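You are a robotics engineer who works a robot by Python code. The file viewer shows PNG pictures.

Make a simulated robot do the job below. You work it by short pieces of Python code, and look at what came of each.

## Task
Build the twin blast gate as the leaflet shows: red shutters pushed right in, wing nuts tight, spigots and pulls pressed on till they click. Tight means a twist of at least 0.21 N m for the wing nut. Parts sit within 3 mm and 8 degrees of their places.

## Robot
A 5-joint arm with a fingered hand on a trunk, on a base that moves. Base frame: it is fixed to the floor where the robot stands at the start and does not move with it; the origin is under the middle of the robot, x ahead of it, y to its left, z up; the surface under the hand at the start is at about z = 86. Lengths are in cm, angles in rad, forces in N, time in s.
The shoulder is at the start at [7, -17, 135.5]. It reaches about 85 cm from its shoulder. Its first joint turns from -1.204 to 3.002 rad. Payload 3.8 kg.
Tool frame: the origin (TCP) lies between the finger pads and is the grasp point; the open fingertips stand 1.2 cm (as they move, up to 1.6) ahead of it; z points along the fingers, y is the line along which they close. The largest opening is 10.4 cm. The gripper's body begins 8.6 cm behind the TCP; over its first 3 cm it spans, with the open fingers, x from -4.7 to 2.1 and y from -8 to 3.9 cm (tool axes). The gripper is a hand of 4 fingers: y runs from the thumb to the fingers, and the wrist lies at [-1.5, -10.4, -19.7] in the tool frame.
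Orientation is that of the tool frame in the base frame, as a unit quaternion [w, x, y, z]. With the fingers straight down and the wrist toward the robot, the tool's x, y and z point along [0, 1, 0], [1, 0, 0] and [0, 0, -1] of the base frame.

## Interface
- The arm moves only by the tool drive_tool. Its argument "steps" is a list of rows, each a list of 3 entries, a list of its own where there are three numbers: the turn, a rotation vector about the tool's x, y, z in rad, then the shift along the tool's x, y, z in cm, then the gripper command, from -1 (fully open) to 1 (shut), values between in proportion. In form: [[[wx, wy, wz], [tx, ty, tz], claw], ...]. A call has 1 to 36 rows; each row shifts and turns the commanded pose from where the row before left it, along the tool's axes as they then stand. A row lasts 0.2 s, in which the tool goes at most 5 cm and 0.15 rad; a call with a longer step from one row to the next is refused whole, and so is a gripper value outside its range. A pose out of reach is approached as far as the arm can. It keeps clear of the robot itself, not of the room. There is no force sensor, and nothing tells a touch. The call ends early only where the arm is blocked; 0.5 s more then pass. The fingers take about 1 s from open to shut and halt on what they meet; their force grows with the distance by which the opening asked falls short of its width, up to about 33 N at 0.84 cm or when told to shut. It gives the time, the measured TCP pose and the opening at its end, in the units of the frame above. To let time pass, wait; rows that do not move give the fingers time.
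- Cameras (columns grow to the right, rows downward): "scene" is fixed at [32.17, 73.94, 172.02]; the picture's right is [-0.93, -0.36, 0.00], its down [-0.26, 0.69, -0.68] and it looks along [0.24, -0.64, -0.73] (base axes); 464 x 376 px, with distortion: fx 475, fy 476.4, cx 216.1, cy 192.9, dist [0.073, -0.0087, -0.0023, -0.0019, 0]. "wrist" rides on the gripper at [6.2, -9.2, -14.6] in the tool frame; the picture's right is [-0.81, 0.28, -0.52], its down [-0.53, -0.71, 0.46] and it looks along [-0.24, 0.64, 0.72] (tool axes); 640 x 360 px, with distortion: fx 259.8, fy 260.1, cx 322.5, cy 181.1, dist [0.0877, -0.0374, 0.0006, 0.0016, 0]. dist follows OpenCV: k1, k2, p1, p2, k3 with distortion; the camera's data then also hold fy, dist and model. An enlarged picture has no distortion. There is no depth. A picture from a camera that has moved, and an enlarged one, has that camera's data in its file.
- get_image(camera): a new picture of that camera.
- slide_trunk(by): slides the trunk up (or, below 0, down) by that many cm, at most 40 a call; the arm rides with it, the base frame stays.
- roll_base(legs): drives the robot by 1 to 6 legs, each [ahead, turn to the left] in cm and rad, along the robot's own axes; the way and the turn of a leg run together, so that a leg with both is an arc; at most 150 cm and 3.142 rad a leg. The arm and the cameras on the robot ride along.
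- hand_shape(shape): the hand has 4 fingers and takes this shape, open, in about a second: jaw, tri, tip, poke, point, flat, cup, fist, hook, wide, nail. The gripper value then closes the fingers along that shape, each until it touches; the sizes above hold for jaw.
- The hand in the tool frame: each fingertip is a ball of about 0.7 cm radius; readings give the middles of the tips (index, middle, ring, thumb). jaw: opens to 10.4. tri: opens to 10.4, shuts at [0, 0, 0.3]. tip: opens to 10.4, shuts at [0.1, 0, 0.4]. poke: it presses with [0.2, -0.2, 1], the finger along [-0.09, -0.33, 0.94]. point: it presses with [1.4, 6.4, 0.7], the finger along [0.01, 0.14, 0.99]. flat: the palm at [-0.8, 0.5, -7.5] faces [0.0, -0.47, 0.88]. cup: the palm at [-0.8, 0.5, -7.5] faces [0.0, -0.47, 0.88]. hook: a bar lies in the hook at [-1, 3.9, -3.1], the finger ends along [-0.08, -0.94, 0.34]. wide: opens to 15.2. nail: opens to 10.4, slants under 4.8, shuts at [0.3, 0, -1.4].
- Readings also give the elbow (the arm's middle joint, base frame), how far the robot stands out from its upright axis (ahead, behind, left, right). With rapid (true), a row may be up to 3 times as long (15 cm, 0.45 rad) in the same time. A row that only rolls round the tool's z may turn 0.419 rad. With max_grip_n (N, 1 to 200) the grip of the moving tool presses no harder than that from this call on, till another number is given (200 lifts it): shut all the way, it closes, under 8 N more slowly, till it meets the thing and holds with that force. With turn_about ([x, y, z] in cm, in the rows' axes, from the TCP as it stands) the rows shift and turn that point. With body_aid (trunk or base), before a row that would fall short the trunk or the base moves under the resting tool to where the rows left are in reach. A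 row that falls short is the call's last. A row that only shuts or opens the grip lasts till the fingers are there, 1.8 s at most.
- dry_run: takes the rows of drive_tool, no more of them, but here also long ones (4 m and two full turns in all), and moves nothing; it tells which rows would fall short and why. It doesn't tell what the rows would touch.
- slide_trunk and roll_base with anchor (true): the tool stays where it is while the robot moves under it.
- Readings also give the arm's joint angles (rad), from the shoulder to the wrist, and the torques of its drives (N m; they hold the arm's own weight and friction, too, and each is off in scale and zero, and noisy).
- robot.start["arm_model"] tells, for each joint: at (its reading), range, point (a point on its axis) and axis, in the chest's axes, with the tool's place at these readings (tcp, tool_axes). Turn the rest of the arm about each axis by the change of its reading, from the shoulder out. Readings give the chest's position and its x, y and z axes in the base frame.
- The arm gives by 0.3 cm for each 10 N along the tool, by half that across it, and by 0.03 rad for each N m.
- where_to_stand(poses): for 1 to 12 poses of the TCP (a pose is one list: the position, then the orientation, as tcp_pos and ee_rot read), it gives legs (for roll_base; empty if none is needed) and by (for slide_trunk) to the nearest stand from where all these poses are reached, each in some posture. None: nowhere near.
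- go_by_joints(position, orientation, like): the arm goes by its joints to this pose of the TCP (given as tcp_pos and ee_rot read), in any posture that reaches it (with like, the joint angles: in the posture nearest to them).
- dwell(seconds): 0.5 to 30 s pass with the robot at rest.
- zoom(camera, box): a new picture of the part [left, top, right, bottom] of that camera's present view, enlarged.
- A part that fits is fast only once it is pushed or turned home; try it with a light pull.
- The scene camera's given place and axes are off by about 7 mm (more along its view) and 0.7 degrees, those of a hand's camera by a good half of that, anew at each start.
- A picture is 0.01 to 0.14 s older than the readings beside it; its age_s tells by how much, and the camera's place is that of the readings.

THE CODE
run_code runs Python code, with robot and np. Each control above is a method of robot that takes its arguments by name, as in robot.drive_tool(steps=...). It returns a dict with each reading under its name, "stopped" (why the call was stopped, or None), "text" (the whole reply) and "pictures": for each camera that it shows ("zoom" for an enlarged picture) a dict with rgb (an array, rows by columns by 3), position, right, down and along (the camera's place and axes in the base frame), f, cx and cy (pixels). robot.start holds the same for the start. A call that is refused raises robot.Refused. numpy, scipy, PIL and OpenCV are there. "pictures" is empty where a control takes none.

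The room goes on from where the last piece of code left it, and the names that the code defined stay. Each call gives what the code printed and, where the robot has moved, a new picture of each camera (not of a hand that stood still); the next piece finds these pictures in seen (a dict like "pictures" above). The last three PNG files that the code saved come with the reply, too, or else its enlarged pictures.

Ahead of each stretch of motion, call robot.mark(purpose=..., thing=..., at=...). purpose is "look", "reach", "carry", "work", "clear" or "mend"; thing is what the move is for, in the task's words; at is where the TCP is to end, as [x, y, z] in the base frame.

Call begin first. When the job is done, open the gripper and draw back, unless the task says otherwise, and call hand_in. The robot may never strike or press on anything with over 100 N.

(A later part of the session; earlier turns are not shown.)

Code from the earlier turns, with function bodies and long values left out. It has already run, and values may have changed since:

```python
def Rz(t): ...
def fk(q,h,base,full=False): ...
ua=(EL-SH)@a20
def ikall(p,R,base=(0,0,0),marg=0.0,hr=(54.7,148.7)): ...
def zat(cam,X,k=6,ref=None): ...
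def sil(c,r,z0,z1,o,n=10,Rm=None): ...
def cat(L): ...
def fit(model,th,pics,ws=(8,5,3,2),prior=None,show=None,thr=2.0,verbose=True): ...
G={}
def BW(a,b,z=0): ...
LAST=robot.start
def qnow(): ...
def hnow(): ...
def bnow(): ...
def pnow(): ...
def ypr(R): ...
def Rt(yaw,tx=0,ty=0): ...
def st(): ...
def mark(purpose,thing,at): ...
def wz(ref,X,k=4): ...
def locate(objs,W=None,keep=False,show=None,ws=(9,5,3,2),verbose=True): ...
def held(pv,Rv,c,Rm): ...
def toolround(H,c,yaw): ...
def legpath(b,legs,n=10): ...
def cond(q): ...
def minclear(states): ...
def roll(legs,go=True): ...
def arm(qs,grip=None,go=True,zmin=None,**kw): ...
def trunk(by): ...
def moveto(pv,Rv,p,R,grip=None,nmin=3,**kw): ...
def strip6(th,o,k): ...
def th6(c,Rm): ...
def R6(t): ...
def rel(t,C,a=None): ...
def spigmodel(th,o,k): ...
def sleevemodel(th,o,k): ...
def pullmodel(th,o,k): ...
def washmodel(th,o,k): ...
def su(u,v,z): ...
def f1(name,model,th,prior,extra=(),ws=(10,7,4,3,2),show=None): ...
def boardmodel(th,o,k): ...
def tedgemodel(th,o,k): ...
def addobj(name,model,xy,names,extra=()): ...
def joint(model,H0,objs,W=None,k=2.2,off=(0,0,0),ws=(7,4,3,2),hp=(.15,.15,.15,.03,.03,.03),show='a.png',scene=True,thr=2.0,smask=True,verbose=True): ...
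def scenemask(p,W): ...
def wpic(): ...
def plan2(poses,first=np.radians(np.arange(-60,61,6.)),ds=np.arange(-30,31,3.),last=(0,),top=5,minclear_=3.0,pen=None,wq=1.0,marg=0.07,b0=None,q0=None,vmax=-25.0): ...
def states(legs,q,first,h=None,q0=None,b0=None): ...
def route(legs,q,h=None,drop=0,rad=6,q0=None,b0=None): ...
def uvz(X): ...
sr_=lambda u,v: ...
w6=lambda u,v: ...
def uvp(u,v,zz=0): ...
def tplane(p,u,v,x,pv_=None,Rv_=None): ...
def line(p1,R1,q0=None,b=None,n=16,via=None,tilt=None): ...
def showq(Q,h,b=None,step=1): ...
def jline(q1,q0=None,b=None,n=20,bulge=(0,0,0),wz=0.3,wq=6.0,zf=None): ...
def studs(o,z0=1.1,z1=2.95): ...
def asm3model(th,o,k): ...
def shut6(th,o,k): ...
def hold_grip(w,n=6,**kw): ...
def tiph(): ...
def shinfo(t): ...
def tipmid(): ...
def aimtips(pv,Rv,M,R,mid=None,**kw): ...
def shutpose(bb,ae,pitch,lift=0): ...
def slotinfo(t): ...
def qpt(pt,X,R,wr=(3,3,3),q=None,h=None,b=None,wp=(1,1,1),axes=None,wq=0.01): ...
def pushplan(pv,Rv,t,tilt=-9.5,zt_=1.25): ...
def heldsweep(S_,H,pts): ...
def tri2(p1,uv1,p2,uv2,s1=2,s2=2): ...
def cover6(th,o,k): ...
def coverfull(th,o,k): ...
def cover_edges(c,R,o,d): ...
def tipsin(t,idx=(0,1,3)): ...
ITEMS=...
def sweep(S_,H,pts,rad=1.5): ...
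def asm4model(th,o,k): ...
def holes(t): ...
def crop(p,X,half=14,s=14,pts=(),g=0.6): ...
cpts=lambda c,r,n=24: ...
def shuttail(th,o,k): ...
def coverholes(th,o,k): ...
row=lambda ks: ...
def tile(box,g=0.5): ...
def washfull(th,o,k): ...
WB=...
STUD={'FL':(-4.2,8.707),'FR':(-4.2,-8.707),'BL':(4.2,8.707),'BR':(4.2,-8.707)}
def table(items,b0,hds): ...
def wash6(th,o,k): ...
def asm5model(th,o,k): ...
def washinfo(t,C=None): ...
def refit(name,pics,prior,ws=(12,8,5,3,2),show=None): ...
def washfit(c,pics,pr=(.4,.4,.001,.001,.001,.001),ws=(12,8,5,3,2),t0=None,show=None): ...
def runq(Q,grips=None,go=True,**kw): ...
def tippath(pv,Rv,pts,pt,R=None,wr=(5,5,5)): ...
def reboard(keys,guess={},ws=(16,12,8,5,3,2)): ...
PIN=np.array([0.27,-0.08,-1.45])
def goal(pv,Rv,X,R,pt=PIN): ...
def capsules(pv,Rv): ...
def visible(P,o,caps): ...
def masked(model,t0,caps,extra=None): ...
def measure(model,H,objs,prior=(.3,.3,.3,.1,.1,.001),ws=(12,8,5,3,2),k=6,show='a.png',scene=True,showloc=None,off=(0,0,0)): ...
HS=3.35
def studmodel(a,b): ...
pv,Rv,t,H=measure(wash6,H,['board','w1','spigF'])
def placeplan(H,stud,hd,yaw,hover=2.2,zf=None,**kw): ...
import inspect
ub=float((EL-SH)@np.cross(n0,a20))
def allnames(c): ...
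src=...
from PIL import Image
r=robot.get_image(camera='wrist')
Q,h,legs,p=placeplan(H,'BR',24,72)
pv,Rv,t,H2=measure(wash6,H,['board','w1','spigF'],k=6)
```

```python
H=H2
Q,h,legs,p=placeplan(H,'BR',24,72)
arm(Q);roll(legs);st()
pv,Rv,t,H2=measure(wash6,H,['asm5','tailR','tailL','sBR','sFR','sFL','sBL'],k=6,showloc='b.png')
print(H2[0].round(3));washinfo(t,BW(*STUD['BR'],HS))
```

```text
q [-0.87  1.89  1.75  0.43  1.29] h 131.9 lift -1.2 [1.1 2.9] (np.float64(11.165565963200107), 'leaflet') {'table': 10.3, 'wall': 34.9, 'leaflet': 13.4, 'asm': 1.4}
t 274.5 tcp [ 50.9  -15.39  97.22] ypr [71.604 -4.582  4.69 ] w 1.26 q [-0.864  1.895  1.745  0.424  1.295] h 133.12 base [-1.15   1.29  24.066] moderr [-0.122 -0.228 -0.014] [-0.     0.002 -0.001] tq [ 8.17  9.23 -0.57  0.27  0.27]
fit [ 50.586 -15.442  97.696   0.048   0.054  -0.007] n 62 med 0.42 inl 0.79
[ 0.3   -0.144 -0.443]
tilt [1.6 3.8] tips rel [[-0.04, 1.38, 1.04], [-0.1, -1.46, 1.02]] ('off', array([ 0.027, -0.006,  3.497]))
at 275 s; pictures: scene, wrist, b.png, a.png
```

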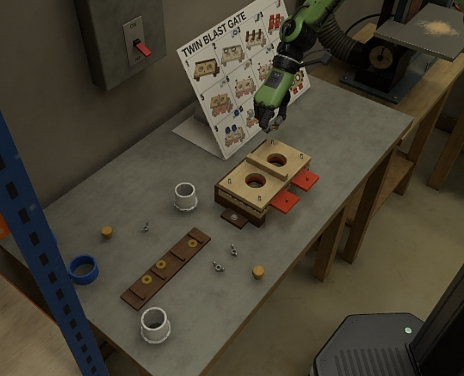

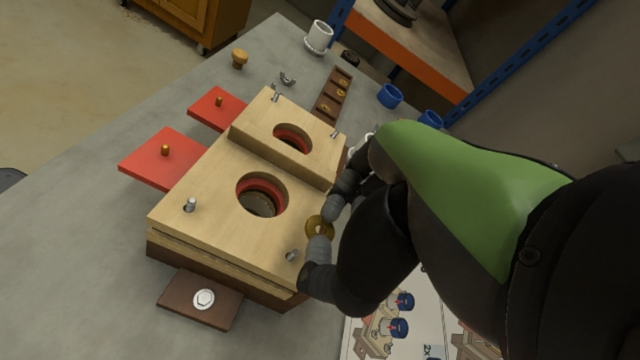

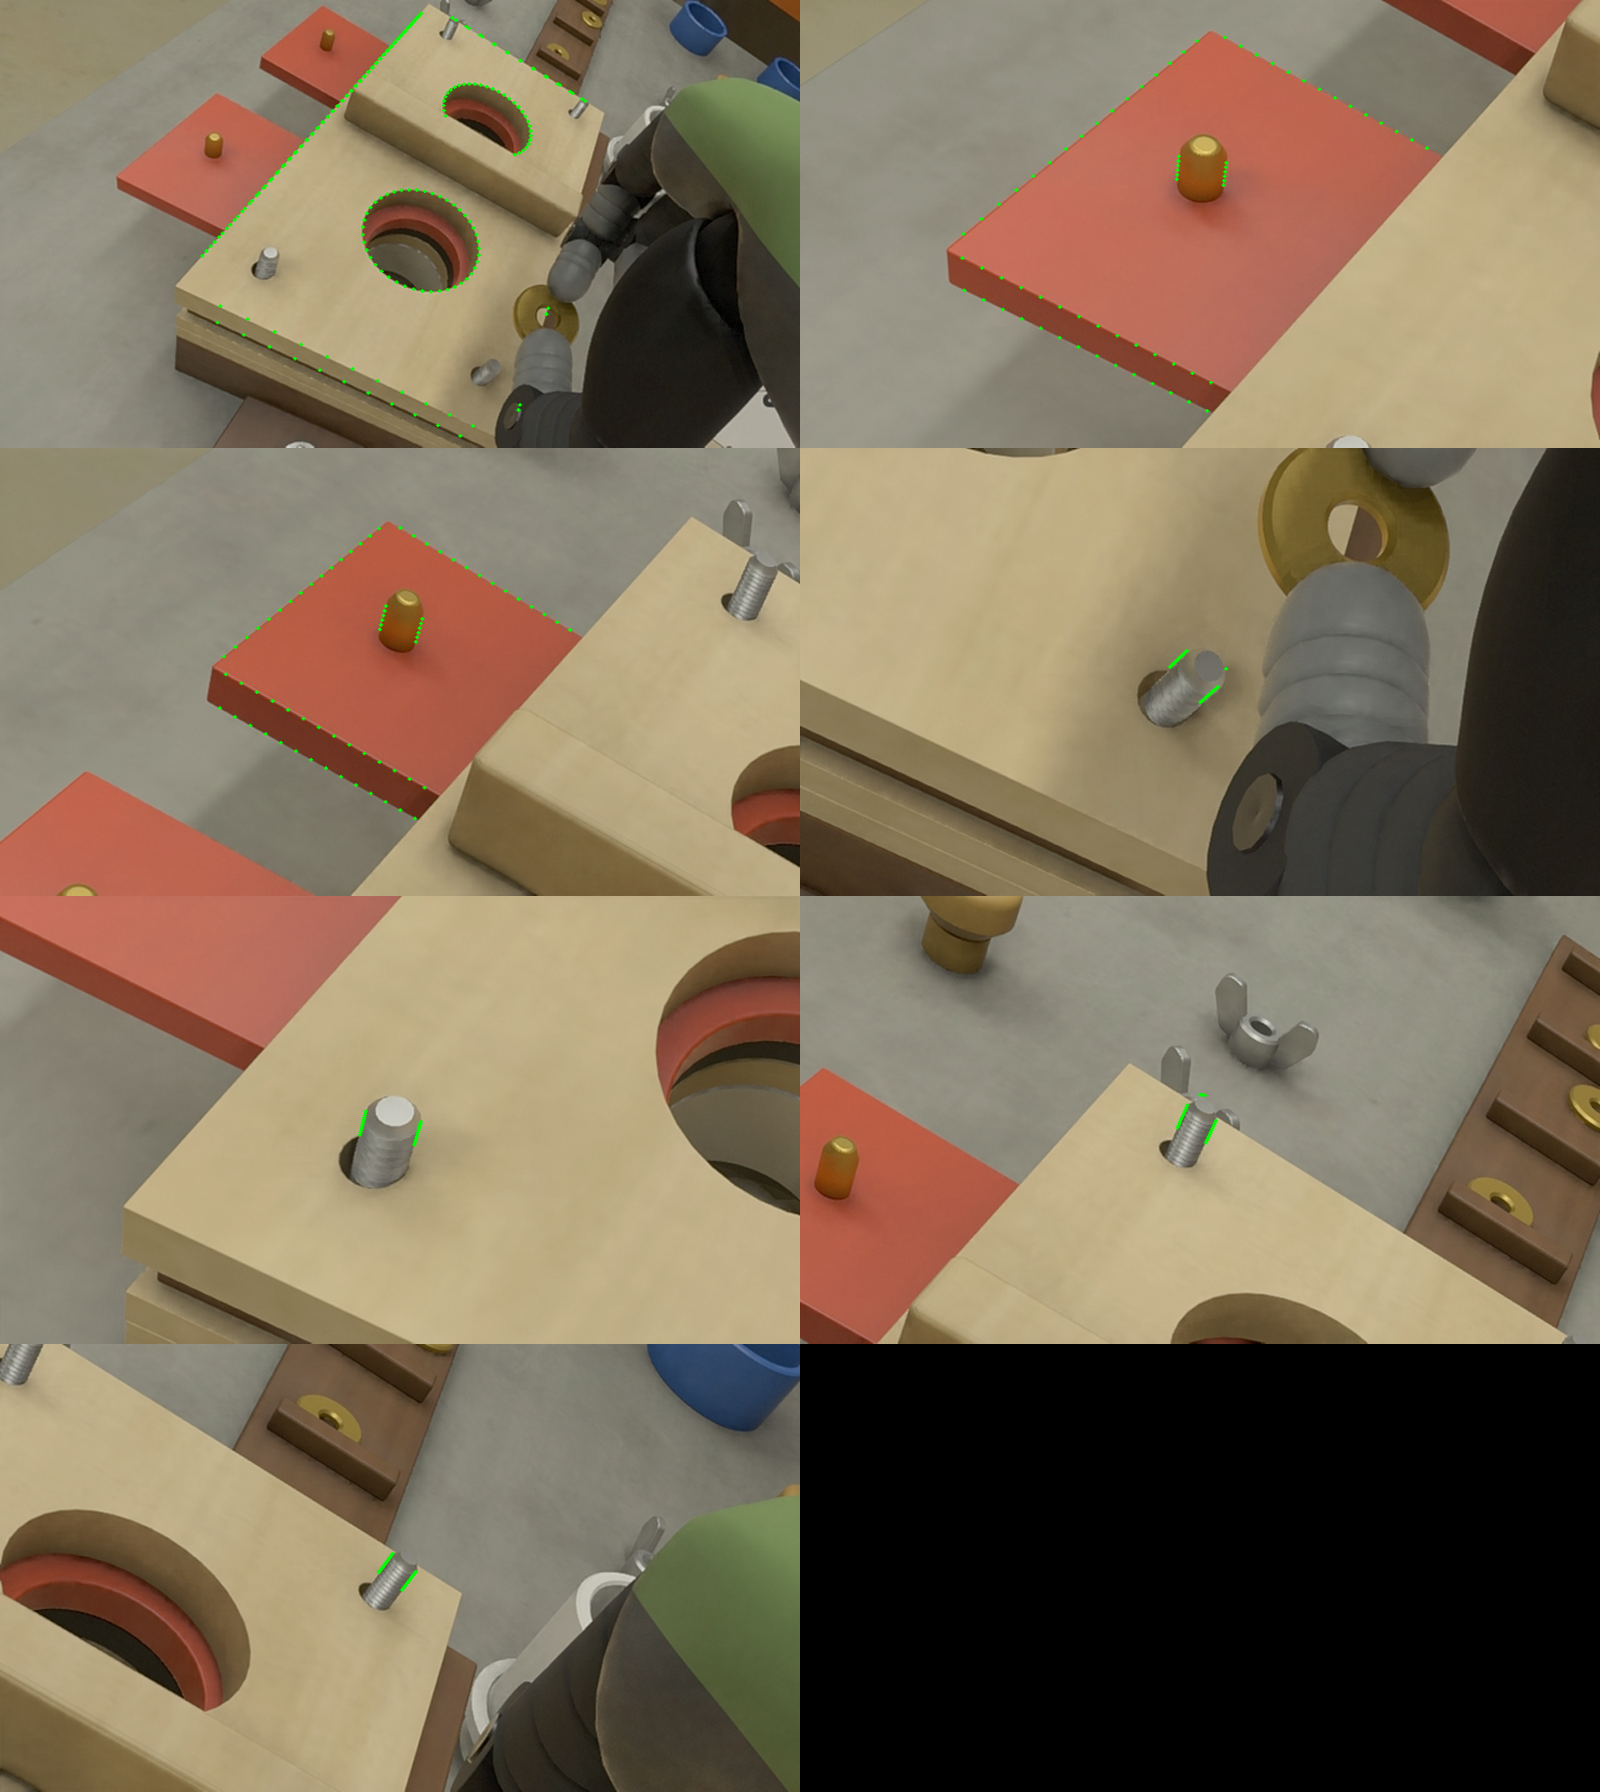

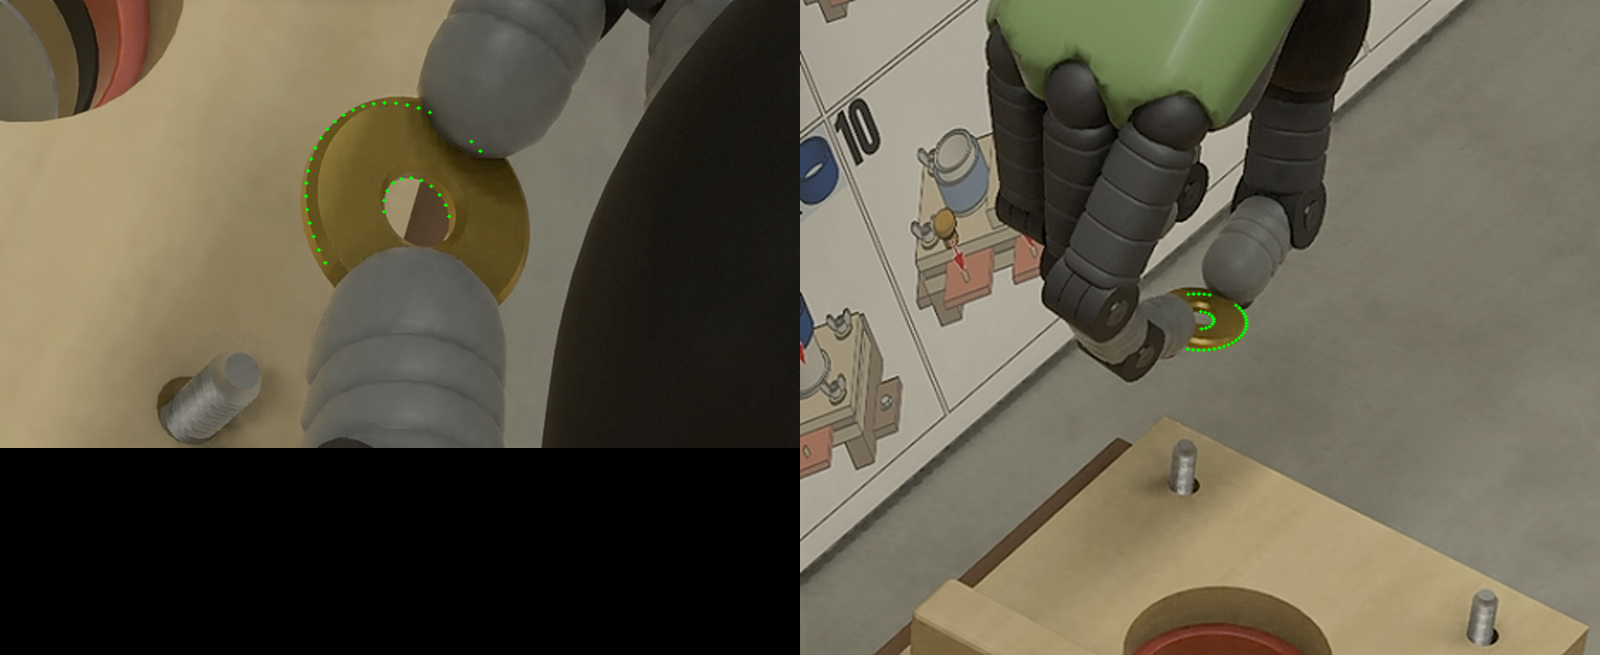

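```python
def inpoly(pr,r_,z_):
    ins=np.zeros(np.shape(r_),bool)
    for (r0,z0),(r1,z1) in zip(pr,np.roll(pr,-1,0)):
        if abs(z1-z0)>1e-9: ins^=((z0>z_)!=(z1>z_))&(r_<r0+(z_-z0)*(r1-r0)/(z1-z0))
    return ins
def revsel(pr,ol,step=0.11,crease=(),maxn=90):
    """pr: closed profile, anticlockwise in (r,z); ol camera in part frame -> (vertex, phi) on the visible outline, and side lines"""
    pr=np.array(pr,float);d=np.roll(pr,-1,0)-pr;N=np.c_[d[:,1],-d[:,0]];N/=np.linalg.norm(N,axis=1)[:,None]+1e-12;I=[];PH=[]
    for i,(r_,z_) in enumerate(pr):
        if r_<0.02 or d[i-1,0]*d[i,1]-d[i-1,1]*d[i,0]<=0: continue
        ph=np.linspace(0,2*np.pi,min(maxn,int(2*np.pi*r_/step)+6),endpoint=False);e=np.c_[np.cos(ph),np.sin(ph)];P=np.c_[r_*e,z_+0*ph];V=ol-P;V/=np.linalg.norm(V,axis=1)[:,None]
        vr=(V[:,:2]*e).sum(1);f0=N[i-1,0]*vr+N[i-1,1]*V[:,2];f1=N[i,0]*vr+N[i,1]*V[:,2]
        ok=(f0*f1<0)|((i in crease)&(f0>0.1)&(f1>0.1))
        L=np.r_[np.linspace(0.03,0.5,16),np.linspace(0.55,7,70)];X=P[:,None]+V[:,None]*L[None,:,None]
        ok&=~inpoly(pr,np.linalg.norm(X[...,:2],axis=2),X[...,2]).any(1)
        I+=[i]*ok.sum();PH+=list(ph[ok])
    return np.array(I,int),np.array(PH)
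def revmodel(prof,t0,step=0.11,crease=(),sides=()):
    memo={}
    def m(th,o,k):
        key=tuple(np.round(o,0))
        if key not in memo: memo[key]=revsel(prof(t0),R6(t0).T@(o-t0[:3]),step,crease)
        I,ph=memo[key];pr=np.array(prof(th),float);R=R6(th);c=np.array(th[:3])
        P=np.c_[pr[I,0]*np.cos(ph),pr[I,0]*np.sin(ph),pr[I,1]];T=np.c_[-np.sin(ph),np.cos(ph),0*ph]
        L=[(P@R.T+c,T@R.T)]
        for i in sides:
            r_,z0=pr[i];z1=pr[i+1][1];L.append(sil(c,r_,z0+0.12*(z1-z0),z1-0.12*(z1-z0),o,max(3,int(abs(z1-z0)/step)),Rm=R))
        return cat(L)
    return m
WD=[1.12,0.32,0.08,0.34,0.08]
def washprof(th):
    ro,tk,c,ri,ci=th[6:11] if len(th)>6 else WD
    return [(ri+ci,0),(ro-c,0),(ro,c),(ro,tk-c),(ro-c,tk),(ri+ci,tk),(ri,tk-ci),(ri,ci)]
t0=np.r_[t,WD];caps=capsules(pv,Rv)
out=fit(masked(revmodel(washprof,t0,0.08),t0,[(a,b,r*0.9) for a,b,r in caps[:9]]),t0,measure.pics,ws=(10,7,5,3,2),prior=[.3,.3,.3,.1,.1,.001,.05,.02,.02,.03,.02],show='a.png')
print(out)
```

```text
fit [ 50.585 -15.45   97.852   0.095  -0.08   -0.007   1.09    0.311   0.086   0.346   0.085] n 112 med 0.16 inl 0.93
[ 50.585 -15.45   97.852   0.095  -0.08   -0.007   1.09    0.311   0.086   0.346   0.085]
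at 275 s; pictures: a.png
```

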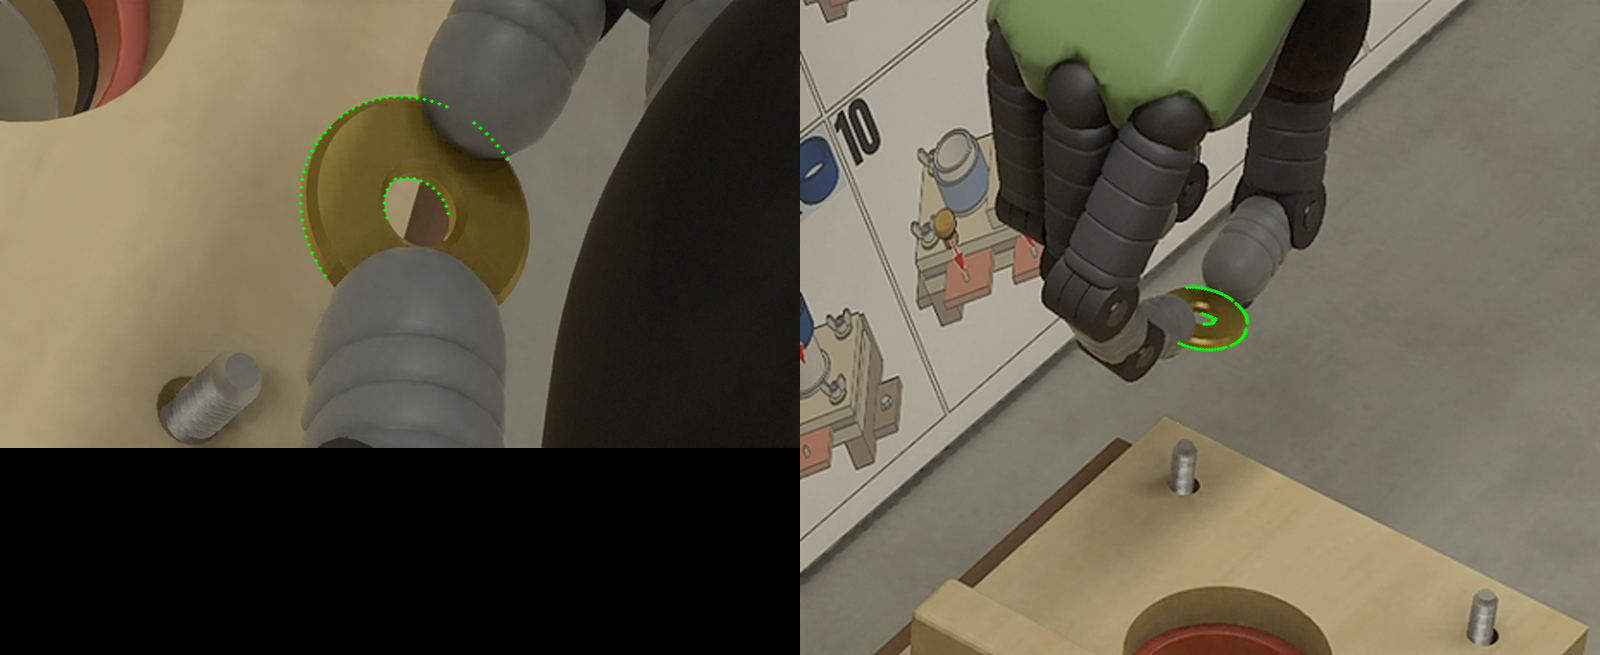

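```python
def tipcaps(pv,Rv):
    c=capsules(pv,Rv);return [(c[0][0],c[0][1],0.78),(c[1][0],c[1][1],0.9),(c[3][0],c[3][1],0.8)]
t0=np.r_[out[:6],1.1,0.31,0.085,0.345,0.085]
out=fit(masked(revmodel(washprof,t0,0.08),t0,tipcaps(pv,Rv)),t0,measure.pics,ws=(10,7,5,3,2),prior=[.3,.3,.3,.1,.1,.001,.05,.02,.02,.03,.02],show='a.png')
washinfo(out[:6],BW(*STUD['BR'],HS))
```

```text
fit [ 50.582 -15.448  97.857   0.095  -0.088  -0.007   1.087   0.305   0.088   0.343   0.083] n 110 med 0.14 inl 0.95
tilt [ 6.7 -3.1] tips rel [[0.08, 1.46, 0.75], [0.02, -1.38, 0.99]] ('off', array([ 0.025, -0.013,  3.658]))
at 275 s; pictures: a.png
```

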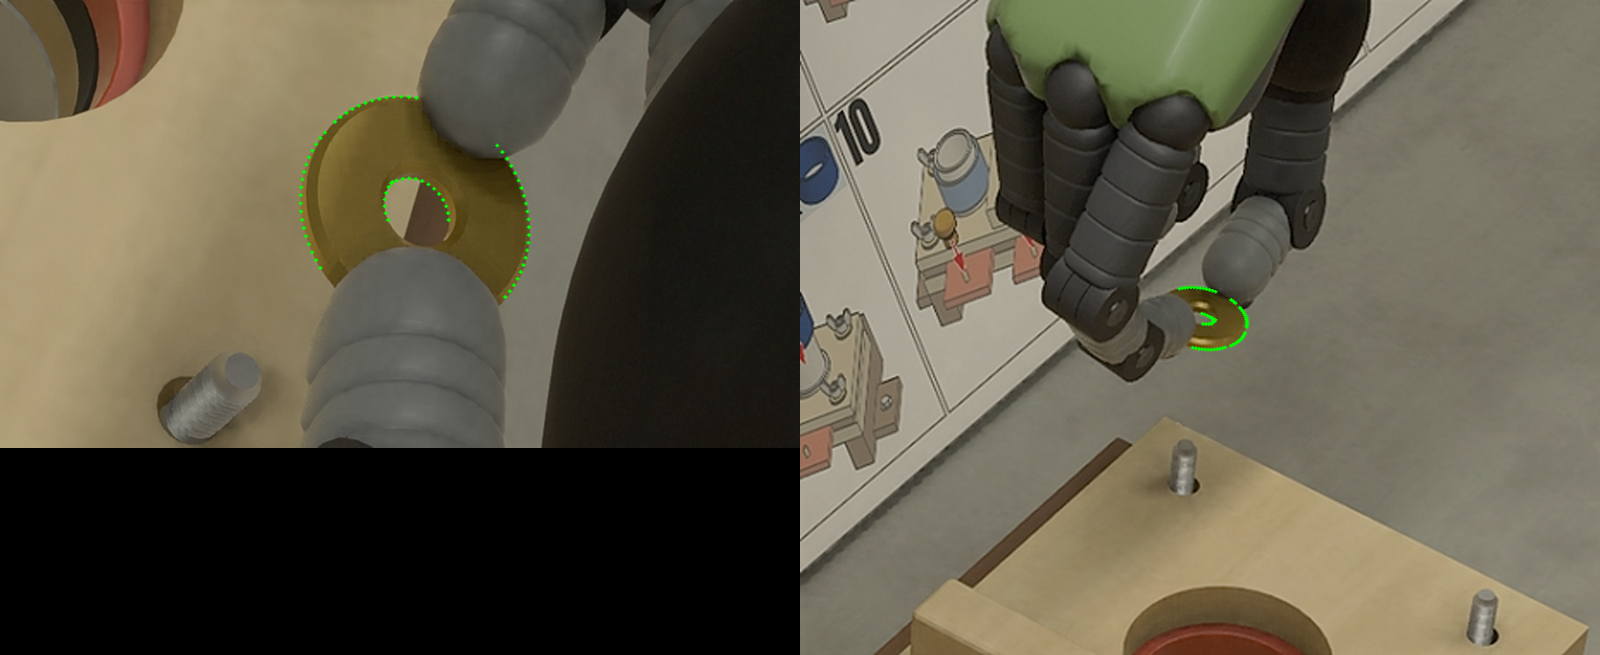

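```python
WD=[1.09,0.305,0.087,0.343,0.083]
def wmeasure(H,objs,C=None,prior=(.3,.3,.3,.1,.1,.001),ws=(12,8,5,3,2),show='a.png',scene=True):
    global pv,Rv
    pv,Rv=locate(objs,verbose=False);W=locate.W;t=th6(pv+Rv@H[0],Rv@H[1]);pics=[wz(W,t[:3],6)]+([zat('scene',t[:3],6)] if scene else [])
    for w_ in (ws[:3],ws[2:]):
        t=fit(masked(revmodel(washprof,t,0.08),t,tipcaps(pv,Rv)),t,pics,ws=w_,prior=list(prior),show=show,verbose=w_[-1]==ws[-1])
    washinfo(t,C);measure.pics=pics;return t,held(pv,Rv,t[:3],R6(t))
H=held(pv,Rv,out[:3],R6(out[:6]));print(H[0])
C=BW(*STUD['BR'],HS);p,R=toolround(H,C+[0,0,0.45],71.6);print(ypr(R))
dz=moveto(pv,Rv,p,R);print(dz);trunk(dz);st()
ASM=['asm5','tailR','tailL']
t,H=wmeasure(H,ASM+['sFR','sFL','sBL'],C);print(H[0])
```

```text
[ 0.315 -0.138 -0.603]
[71.744  2.129  7.74 ]
-2.8642685982011926
t 276.9 tcp [ 50.82 -15.3   94.07] ypr [71.678  1.939  7.7  ] w 1.27 q [-0.927  2.026  1.717  0.438  1.415] h 130.28 base [-1.36   1.1   24.104] moderr [ 0.003  0.102 -0.008] [ 0.002 -0.001 -0.   ] tq [ 9.01  7.35 -0.77  0.19  0.18]
fit [ 50.666 -15.442  94.729   0.005  -0.012  -0.006] n 123 med 0.25 inl 0.94
tilt [ 0.5 -0.6] tips rel [[0.04, 1.44, 0.81], [0.07, -1.49, 1.01]] ('off', array([0.102, 0.018, 0.531]))
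[ 0.265 -0.11  -0.535]
at 277 s; pictures: scene, wrist, a.png
```

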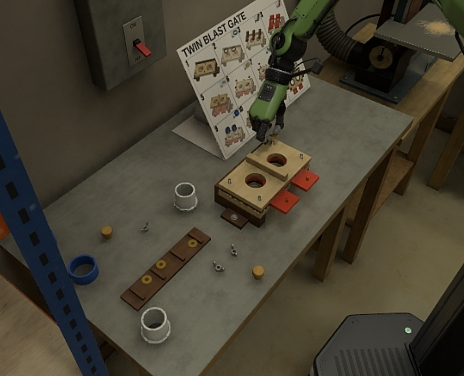

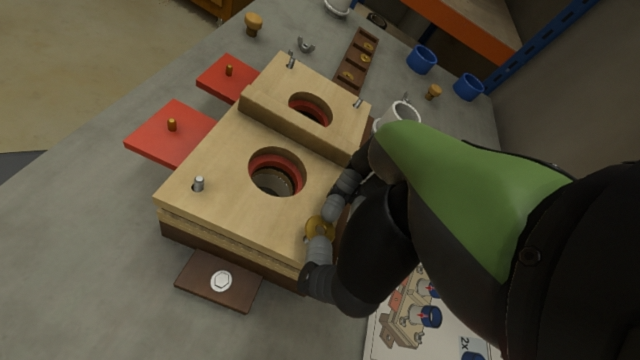

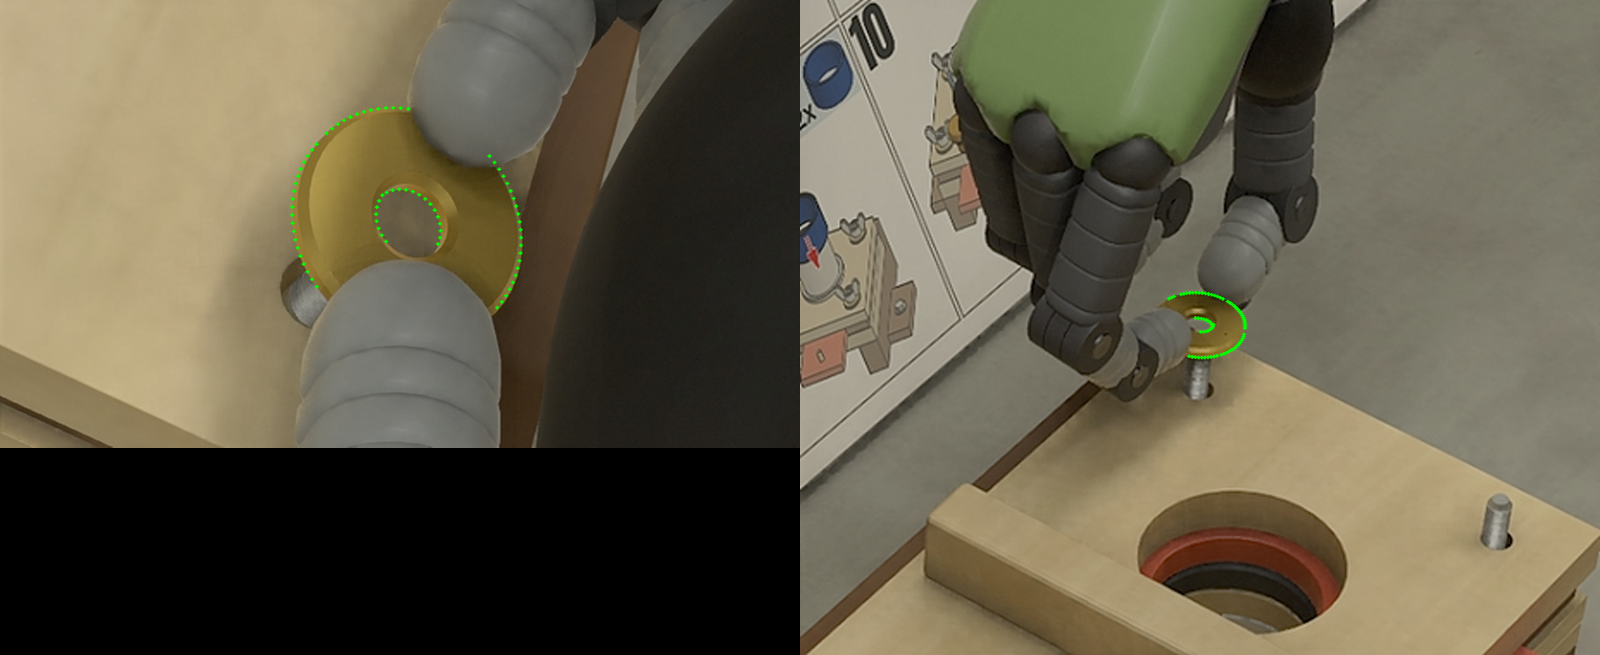

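```python
d=Rz(G['ba'])@np.array([-0.08,-0.015,0])
dz=moveto(pv,Rv,pv+d+[0,0,-0.6],Rv);print(dz);trunk(dz);st()
t,H=wmeasure(H,ASM+['sFR','sFL','sBL'],C);print(H[0])
```

```text
-0.5352270285024332
t 278.1 tcp [ 50.79 -15.32  93.4 ] ypr [71.681  1.957  7.813] w 1.27 q [-0.929  2.023  1.719  0.436  1.412] h 129.79 base [-1.28   1.13  24.104] moderr [ 0.028  0.084 -0.069] [ 0.002 -0.    -0.   ] tq [10.07  7.95 -1.08  0.37  0.28]
fit [ 50.543 -15.517  94.084   0.008  -0.01   -0.006] n 122 med 0.14 inl 0.94
tilt [ 0.6 -0.4] tips rel [[0.05, 1.47, 0.76], [0.08, -1.46, 0.96]] ('off', array([ 0.009, -0.091, -0.114]))
[ 0.285 -0.14  -0.584]
at 278 s; pictures: scene, wrist, a.png
```

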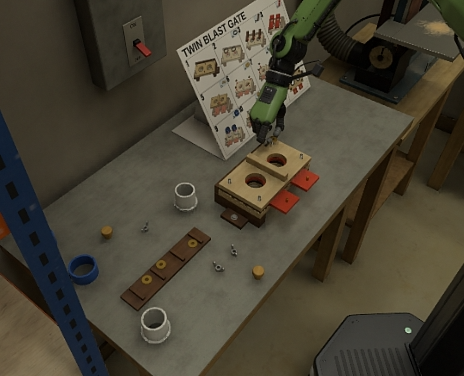

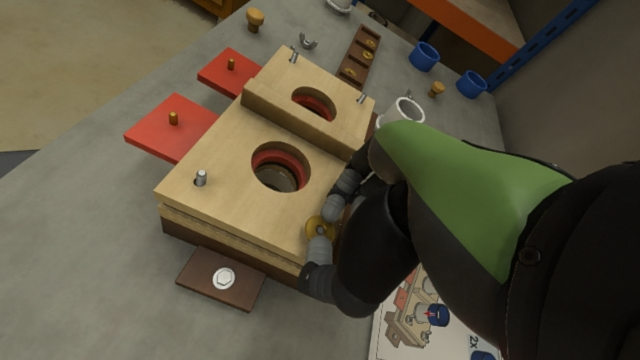

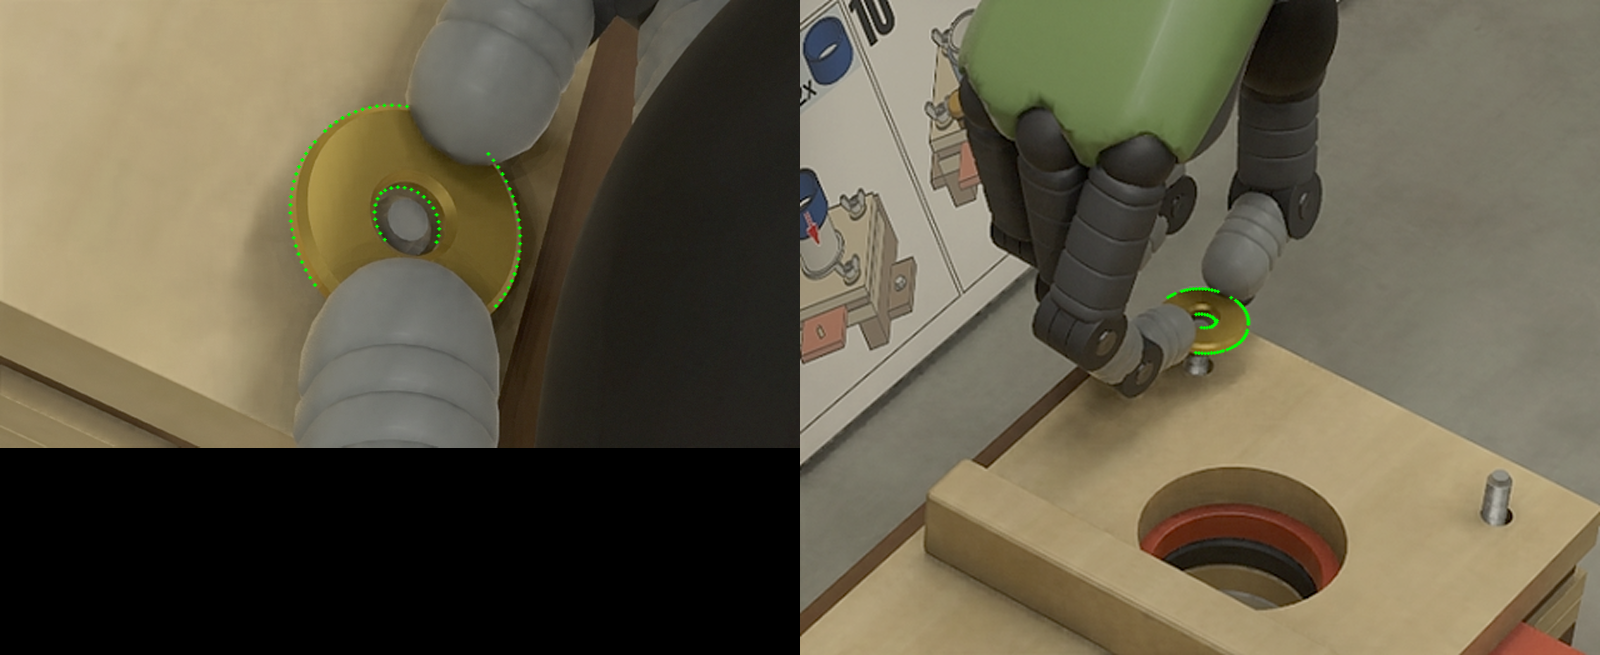

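```python
trunk(-0.5);st()
t,H=wmeasure(H,ASM+['sFR','sFL','sBL'],C);print(H[0])
```

```text
t 278.7 tcp [ 50.77 -15.48  92.92] ypr [71.678  1.939  7.7  ] w 1.27 q [-0.929  2.023  1.723  0.431  1.412] h 129.29 base [-1.29   1.05  24.104] moderr [ 0.08  -0.063 -0.017] [ 0.002 -0.002  0.   ] tq [ 9.17  8.05 -1.14  0.2   0.19]
fit [ 50.552 -15.499  93.573   0.007  -0.02   -0.007] n 111 med 0.2 inl 0.95
tilt [ 0.8 -1. ] tips rel [[0.05, 1.45, 0.79], [0.08, -1.47, 1.0]] ('off', array([ 0.012, -0.071, -0.626]))
[ 0.269 -0.117 -0.553]
at 279 s; pictures: scene, wrist, a.png
```

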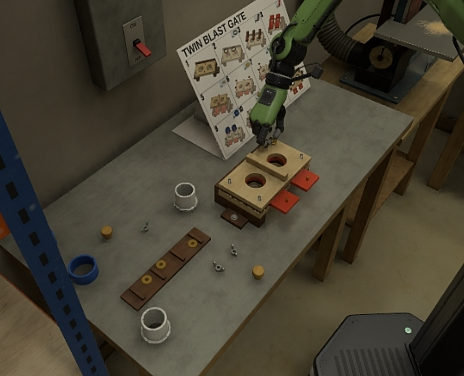

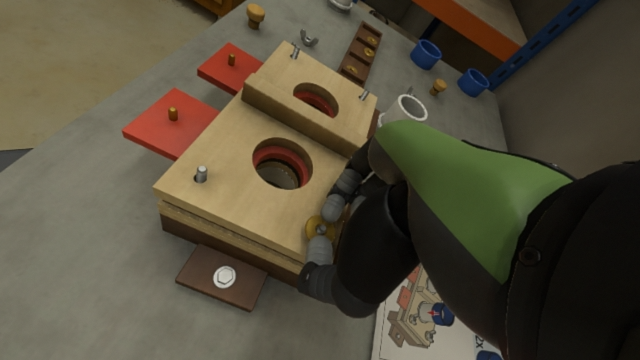

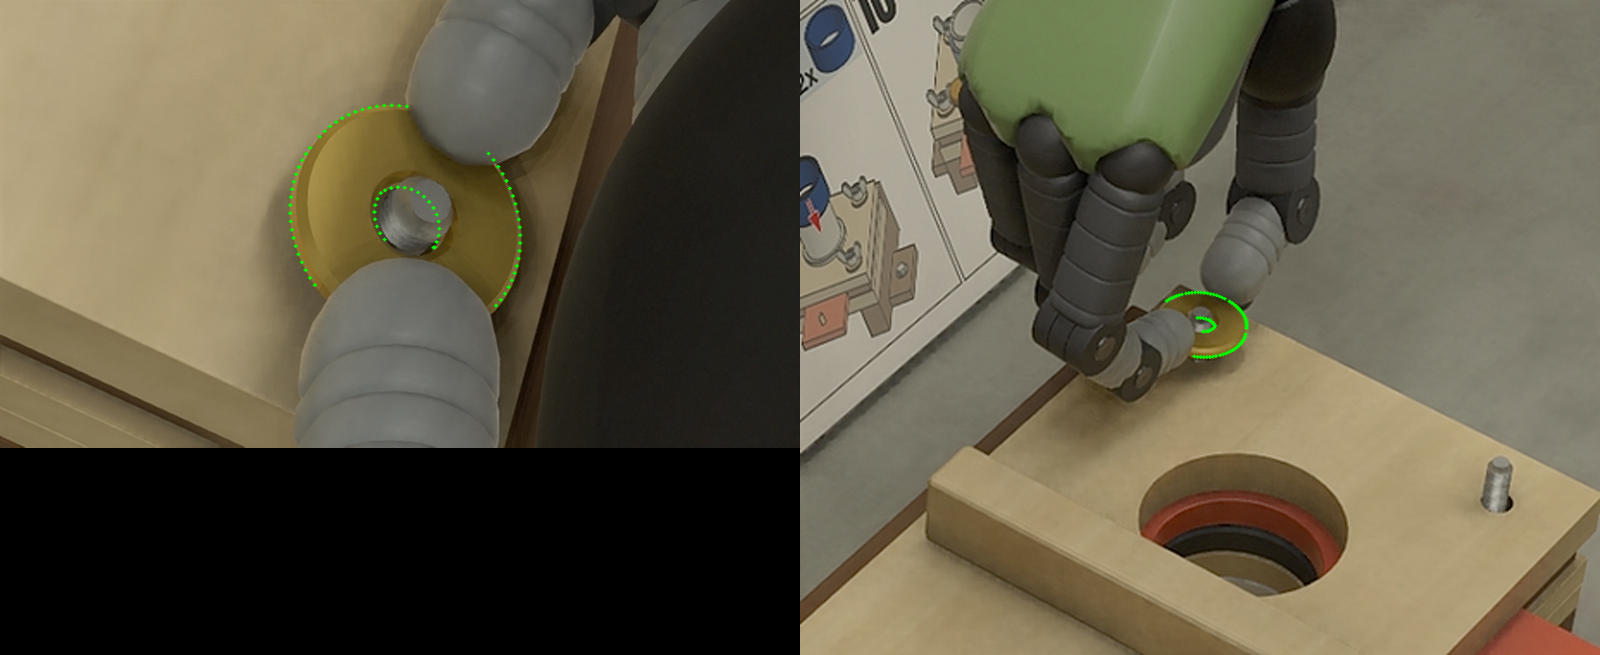

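```python
trunk(-0.45)
mark('clear','washer',pnow()+[0,0,6])
hold_grip(3.3,4);st();print(np.array(LAST['fingertips']).round(2))
reboard(['w1','w3','w4'])
zat('scene',C,6)
```

```text
t 281.2 tcp [ 50.8  -15.39  92.48] ypr [71.681  1.957  7.813] w 3.42 q [-0.929  2.021  1.721  0.435  1.41 ] h 128.69 base [-1.41   1.11  24.104] moderr [0.246 0.014 0.144] [ 0.001 -0.    -0.001] tq [ 9.45  7.57 -0.96  0.26  0.24]
[[ 0.27  2.45 -1.41]
 [-0.87 -0.42 -4.8 ]
 [-2.47 -0.66 -5.47]
 [ 0.17 -2.49 -1.46]]
fit [61.841 23.048 85.881  1.255 11.48   2.481  0.742] n 311 med 0.09 inl 1.0
board moved [ 0.   -0.01] -0.01
w1 [35.29 19.55] [ 0.01 -0.   -0.  ]
w3 [43.7  21.15] [ 0.01  0.03 -0.  ]
w4 [48.26 20.86] [ 0.01  0.01 -0.  ]
at 281 s; pictures: scene, wrist, c.png
```

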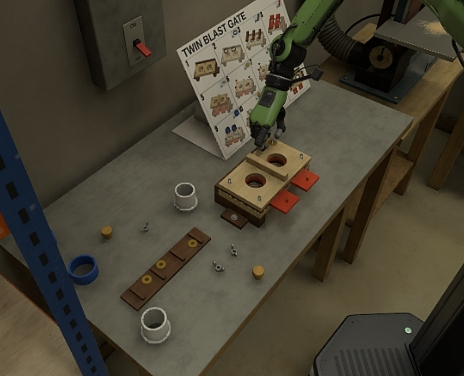

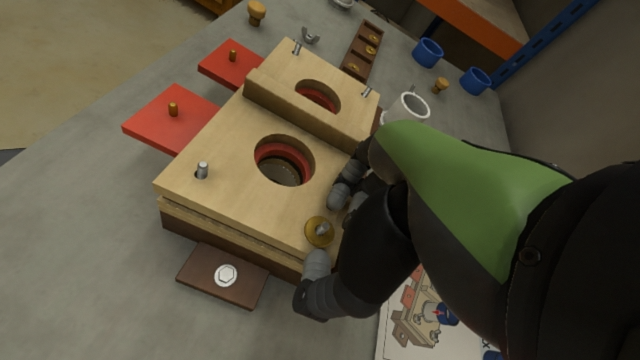

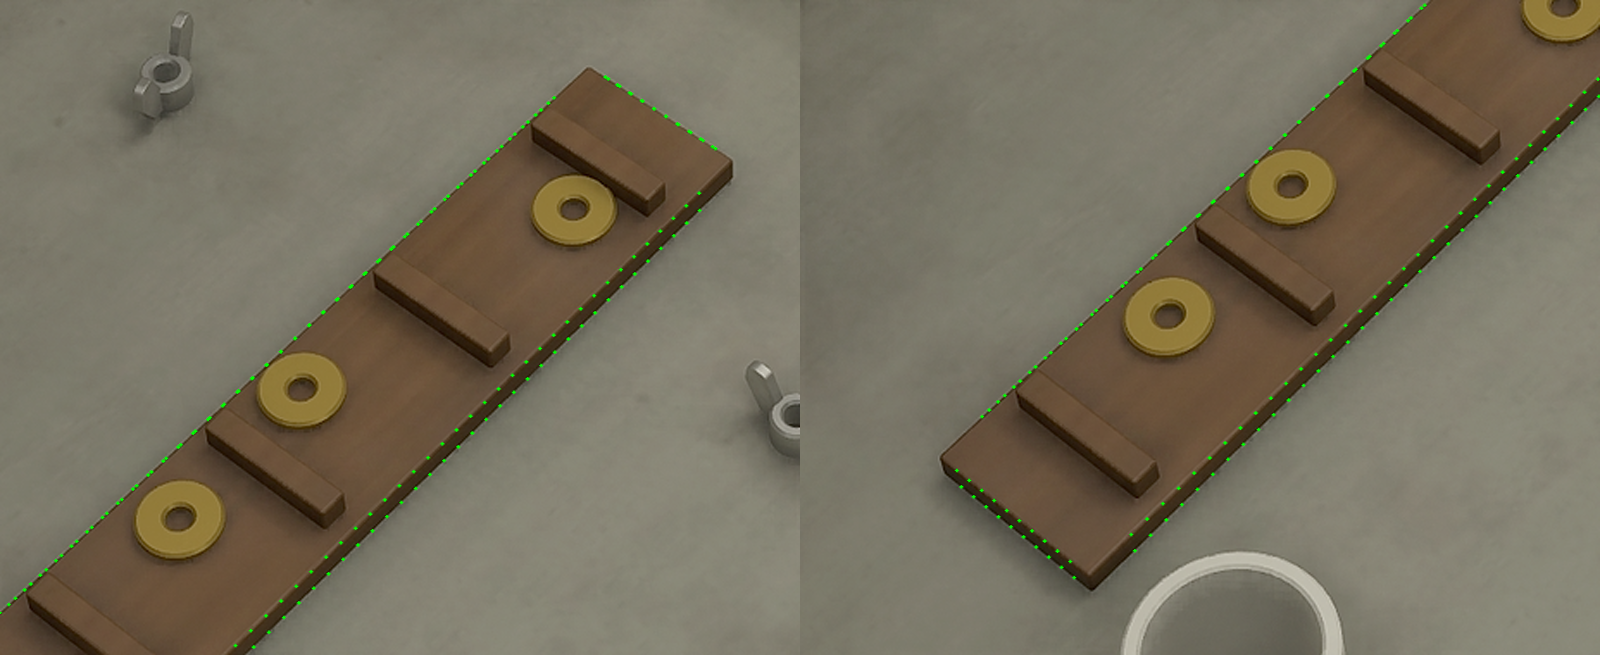

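```python
def pickplan(X,R,hd,pt=PIN,zlift=None,**kw):
    """arm move at a raised trunk, base turn, then trunk down: X is where tool point pt hovers"""
    p=np.array(X)-R@pt;b=bnow().copy();b[2]=np.radians(hd)
    q,h=sorted(ikall(p,R,b,marg=0.05,hr=(100,148.5)),key=lambda x:np.linalg.norm(x[0]-qnow()))[0];legs=[(0,b[2]-bnow()[2])]
    Q=jline(q,**kw);hh=hnow()+(zlift or 0)
    for f in('roll','arm'):
        S_=[(x,hh,bnow()) for x in Q]+[(q,hh,bb) for bb in legpath(bnow(),legs,14)] if f=='arm' else [(qnow(),hh,bb) for bb in legpath(bnow(),legs,14)]+[(x,hh,b) for x in Q]
        print(f,'first q',q.round(2),'h %.1f (now %.1f)'%(h,hnow()),np.round(cond(q),1),minclear(S_),sweep(S_,(np.zeros(3),np.eye(3)),[(0.3,2.5,-0.5),(0.2,-2.5,-0.5)],4),'zend %.1f'%fk(*S_[-1])[0][2])
    return Q,h,legs,p
Rw=Rt(-17.5)
table([(k,WB[k]+[0,0,3]-Rw@PIN,Rw) for k in('w1','w3','w4')],bnow(),range(52,84,3))
for hd in (61,64,67): pickplan(WB['w1']+[0,0,3.5],Rw,hd,zlift=6)
```

```text
w1              -        -  128/2.1  133/1.5  138/1.2  141/1.0        -        -        -        -        -
w3              -        -        -        -  126/2.5  133/1.6  138/1.2  142/1.0        -        -        -
w4              -        -        -        -        -  120/6.7  131/2.1  137/1.5  141/1.2        -        -
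roll first q [ 0.01  0.64  1.75 -1.63  1.41] h 133.9 (now 128.7) [1.5 5.1] (np.float64(12.196250924447504), 'leaflet') {'table': 4.0, 'wall': 33.9, 'leaflet': 14.9, 'asm': 3.9} zend 89.5
arm first q [ 0.01  0.64  1.75 -1.63  1.41] h 133.9 (now 128.7) [1.5 5.1] (np.float64(-0.48163682644309525), 'leaflet') {'table': 4.0, 'wall': 24.8, 'leaflet': 1.7, 'asm': -5.0, 'spigB': -1.3} zend 89.5
roll first q [-0.06  0.64  1.64 -1.51  1.49] h 138.1 (now 128.7) [1.2 4.7] (np.float64(12.196250924447504), 'leaflet') {'table': -0.1, 'wall': 33.9, 'leaflet': 14.9, 'asm': 3.9} zend 85.2
arm first q [-0.06  0.64  1.64 -1.51  1.49] h 138.1 (now 128.7) [1.2 4.7] (np.float64(-2.5984236439048836), 'leaflet') {'table': -0.1, 'wall': 24.8, 'leaflet': -0.4, 'asm': -9.1, 'spigB': -5.6} zend 85.2
roll first q [-0.11  0.65  1.55 -1.4   1.56] h 141.7 (now 128.7) [1.  4.6] (np.float64(12.196250924447504), 'leaflet') {'table': -3.7, 'wall': 33.9, 'leaflet': 14.9, 'asm': 3.9} zend 81.7
arm first q [-0.11  0.65  1.55 -1.4   1.56] h 141.7 (now 128.7) [1.  4.6] (np.float64(-1.9398505287577712), 'leaflet') {'table': -3.7, 'wall': 24.8, 'leaflet': -2.2, 'asm': -12.7, 'spigB': -9.2} zend 81.7
at 281 s; pictures: none, as the robot has not moved
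```

```python
Q,h,legs,p=pickplan(WB['w1']+[0,0,3.3],Rw,61.5,zlift=5.8,zf=lambda s:s**1.5)
trunk(h-hnow())
mark('reach','washer',WB['w1']+[0,0,0.92]-Rw@PIN)
roll(legs);arm(Q);st()
pv,Rv=locate(['board','w1','w3','w4'],show='b.png');print(pv+Rv@tipmid()-WB['w1'],ypr(Rv))
```

```text
roll first q [-0.01  0.64  1.73 -1.61  1.42] h 134.4 (now 128.7) [1.4 5. ] (np.float64(12.095681137678099), 'leaflet') {'table': 3.1, 'wall': 33.9, 'leaflet': 14.8, 'asm': 3.7} zend 88.5
arm first q [-0.01  0.64  1.73 -1.61  1.42] h 134.4 (now 128.7) [1.4 5. ] (np.float64(-0.9749623297486207), 'leaflet') {'table': 3.1, 'wall': 24.8, 'leaflet': 1.2, 'asm': -5.8, 'spigB': -2.3} zend 88.5
t 289.5 tcp [59.28 15.5  88.42] ypr [-17.659  -0.068   0.093] w 3.42 q [-0.009  0.637  1.731 -1.609  1.422] h 134.41 base [-1.2    1.1   61.308] moderr [0.009 0.03  0.022] [ 0.001 -0.002  0.001] tq [7.28 9.71 4.35 0.06 0.21]
vis [59.397 15.546 88.371] [-17.622   0.013   0.143] adj [-0.587 -0.364 -1.19   0.092  0.073 -0.013] n [('board', 163), ('w1', 55), ('w3', 75), ('w4', 71)] med 0.33 inl 0.86
[ 0.342 -0.264  3.183] [-17.622   0.013   0.143]
at 289 s; pictures: scene, wrist, b.png
```

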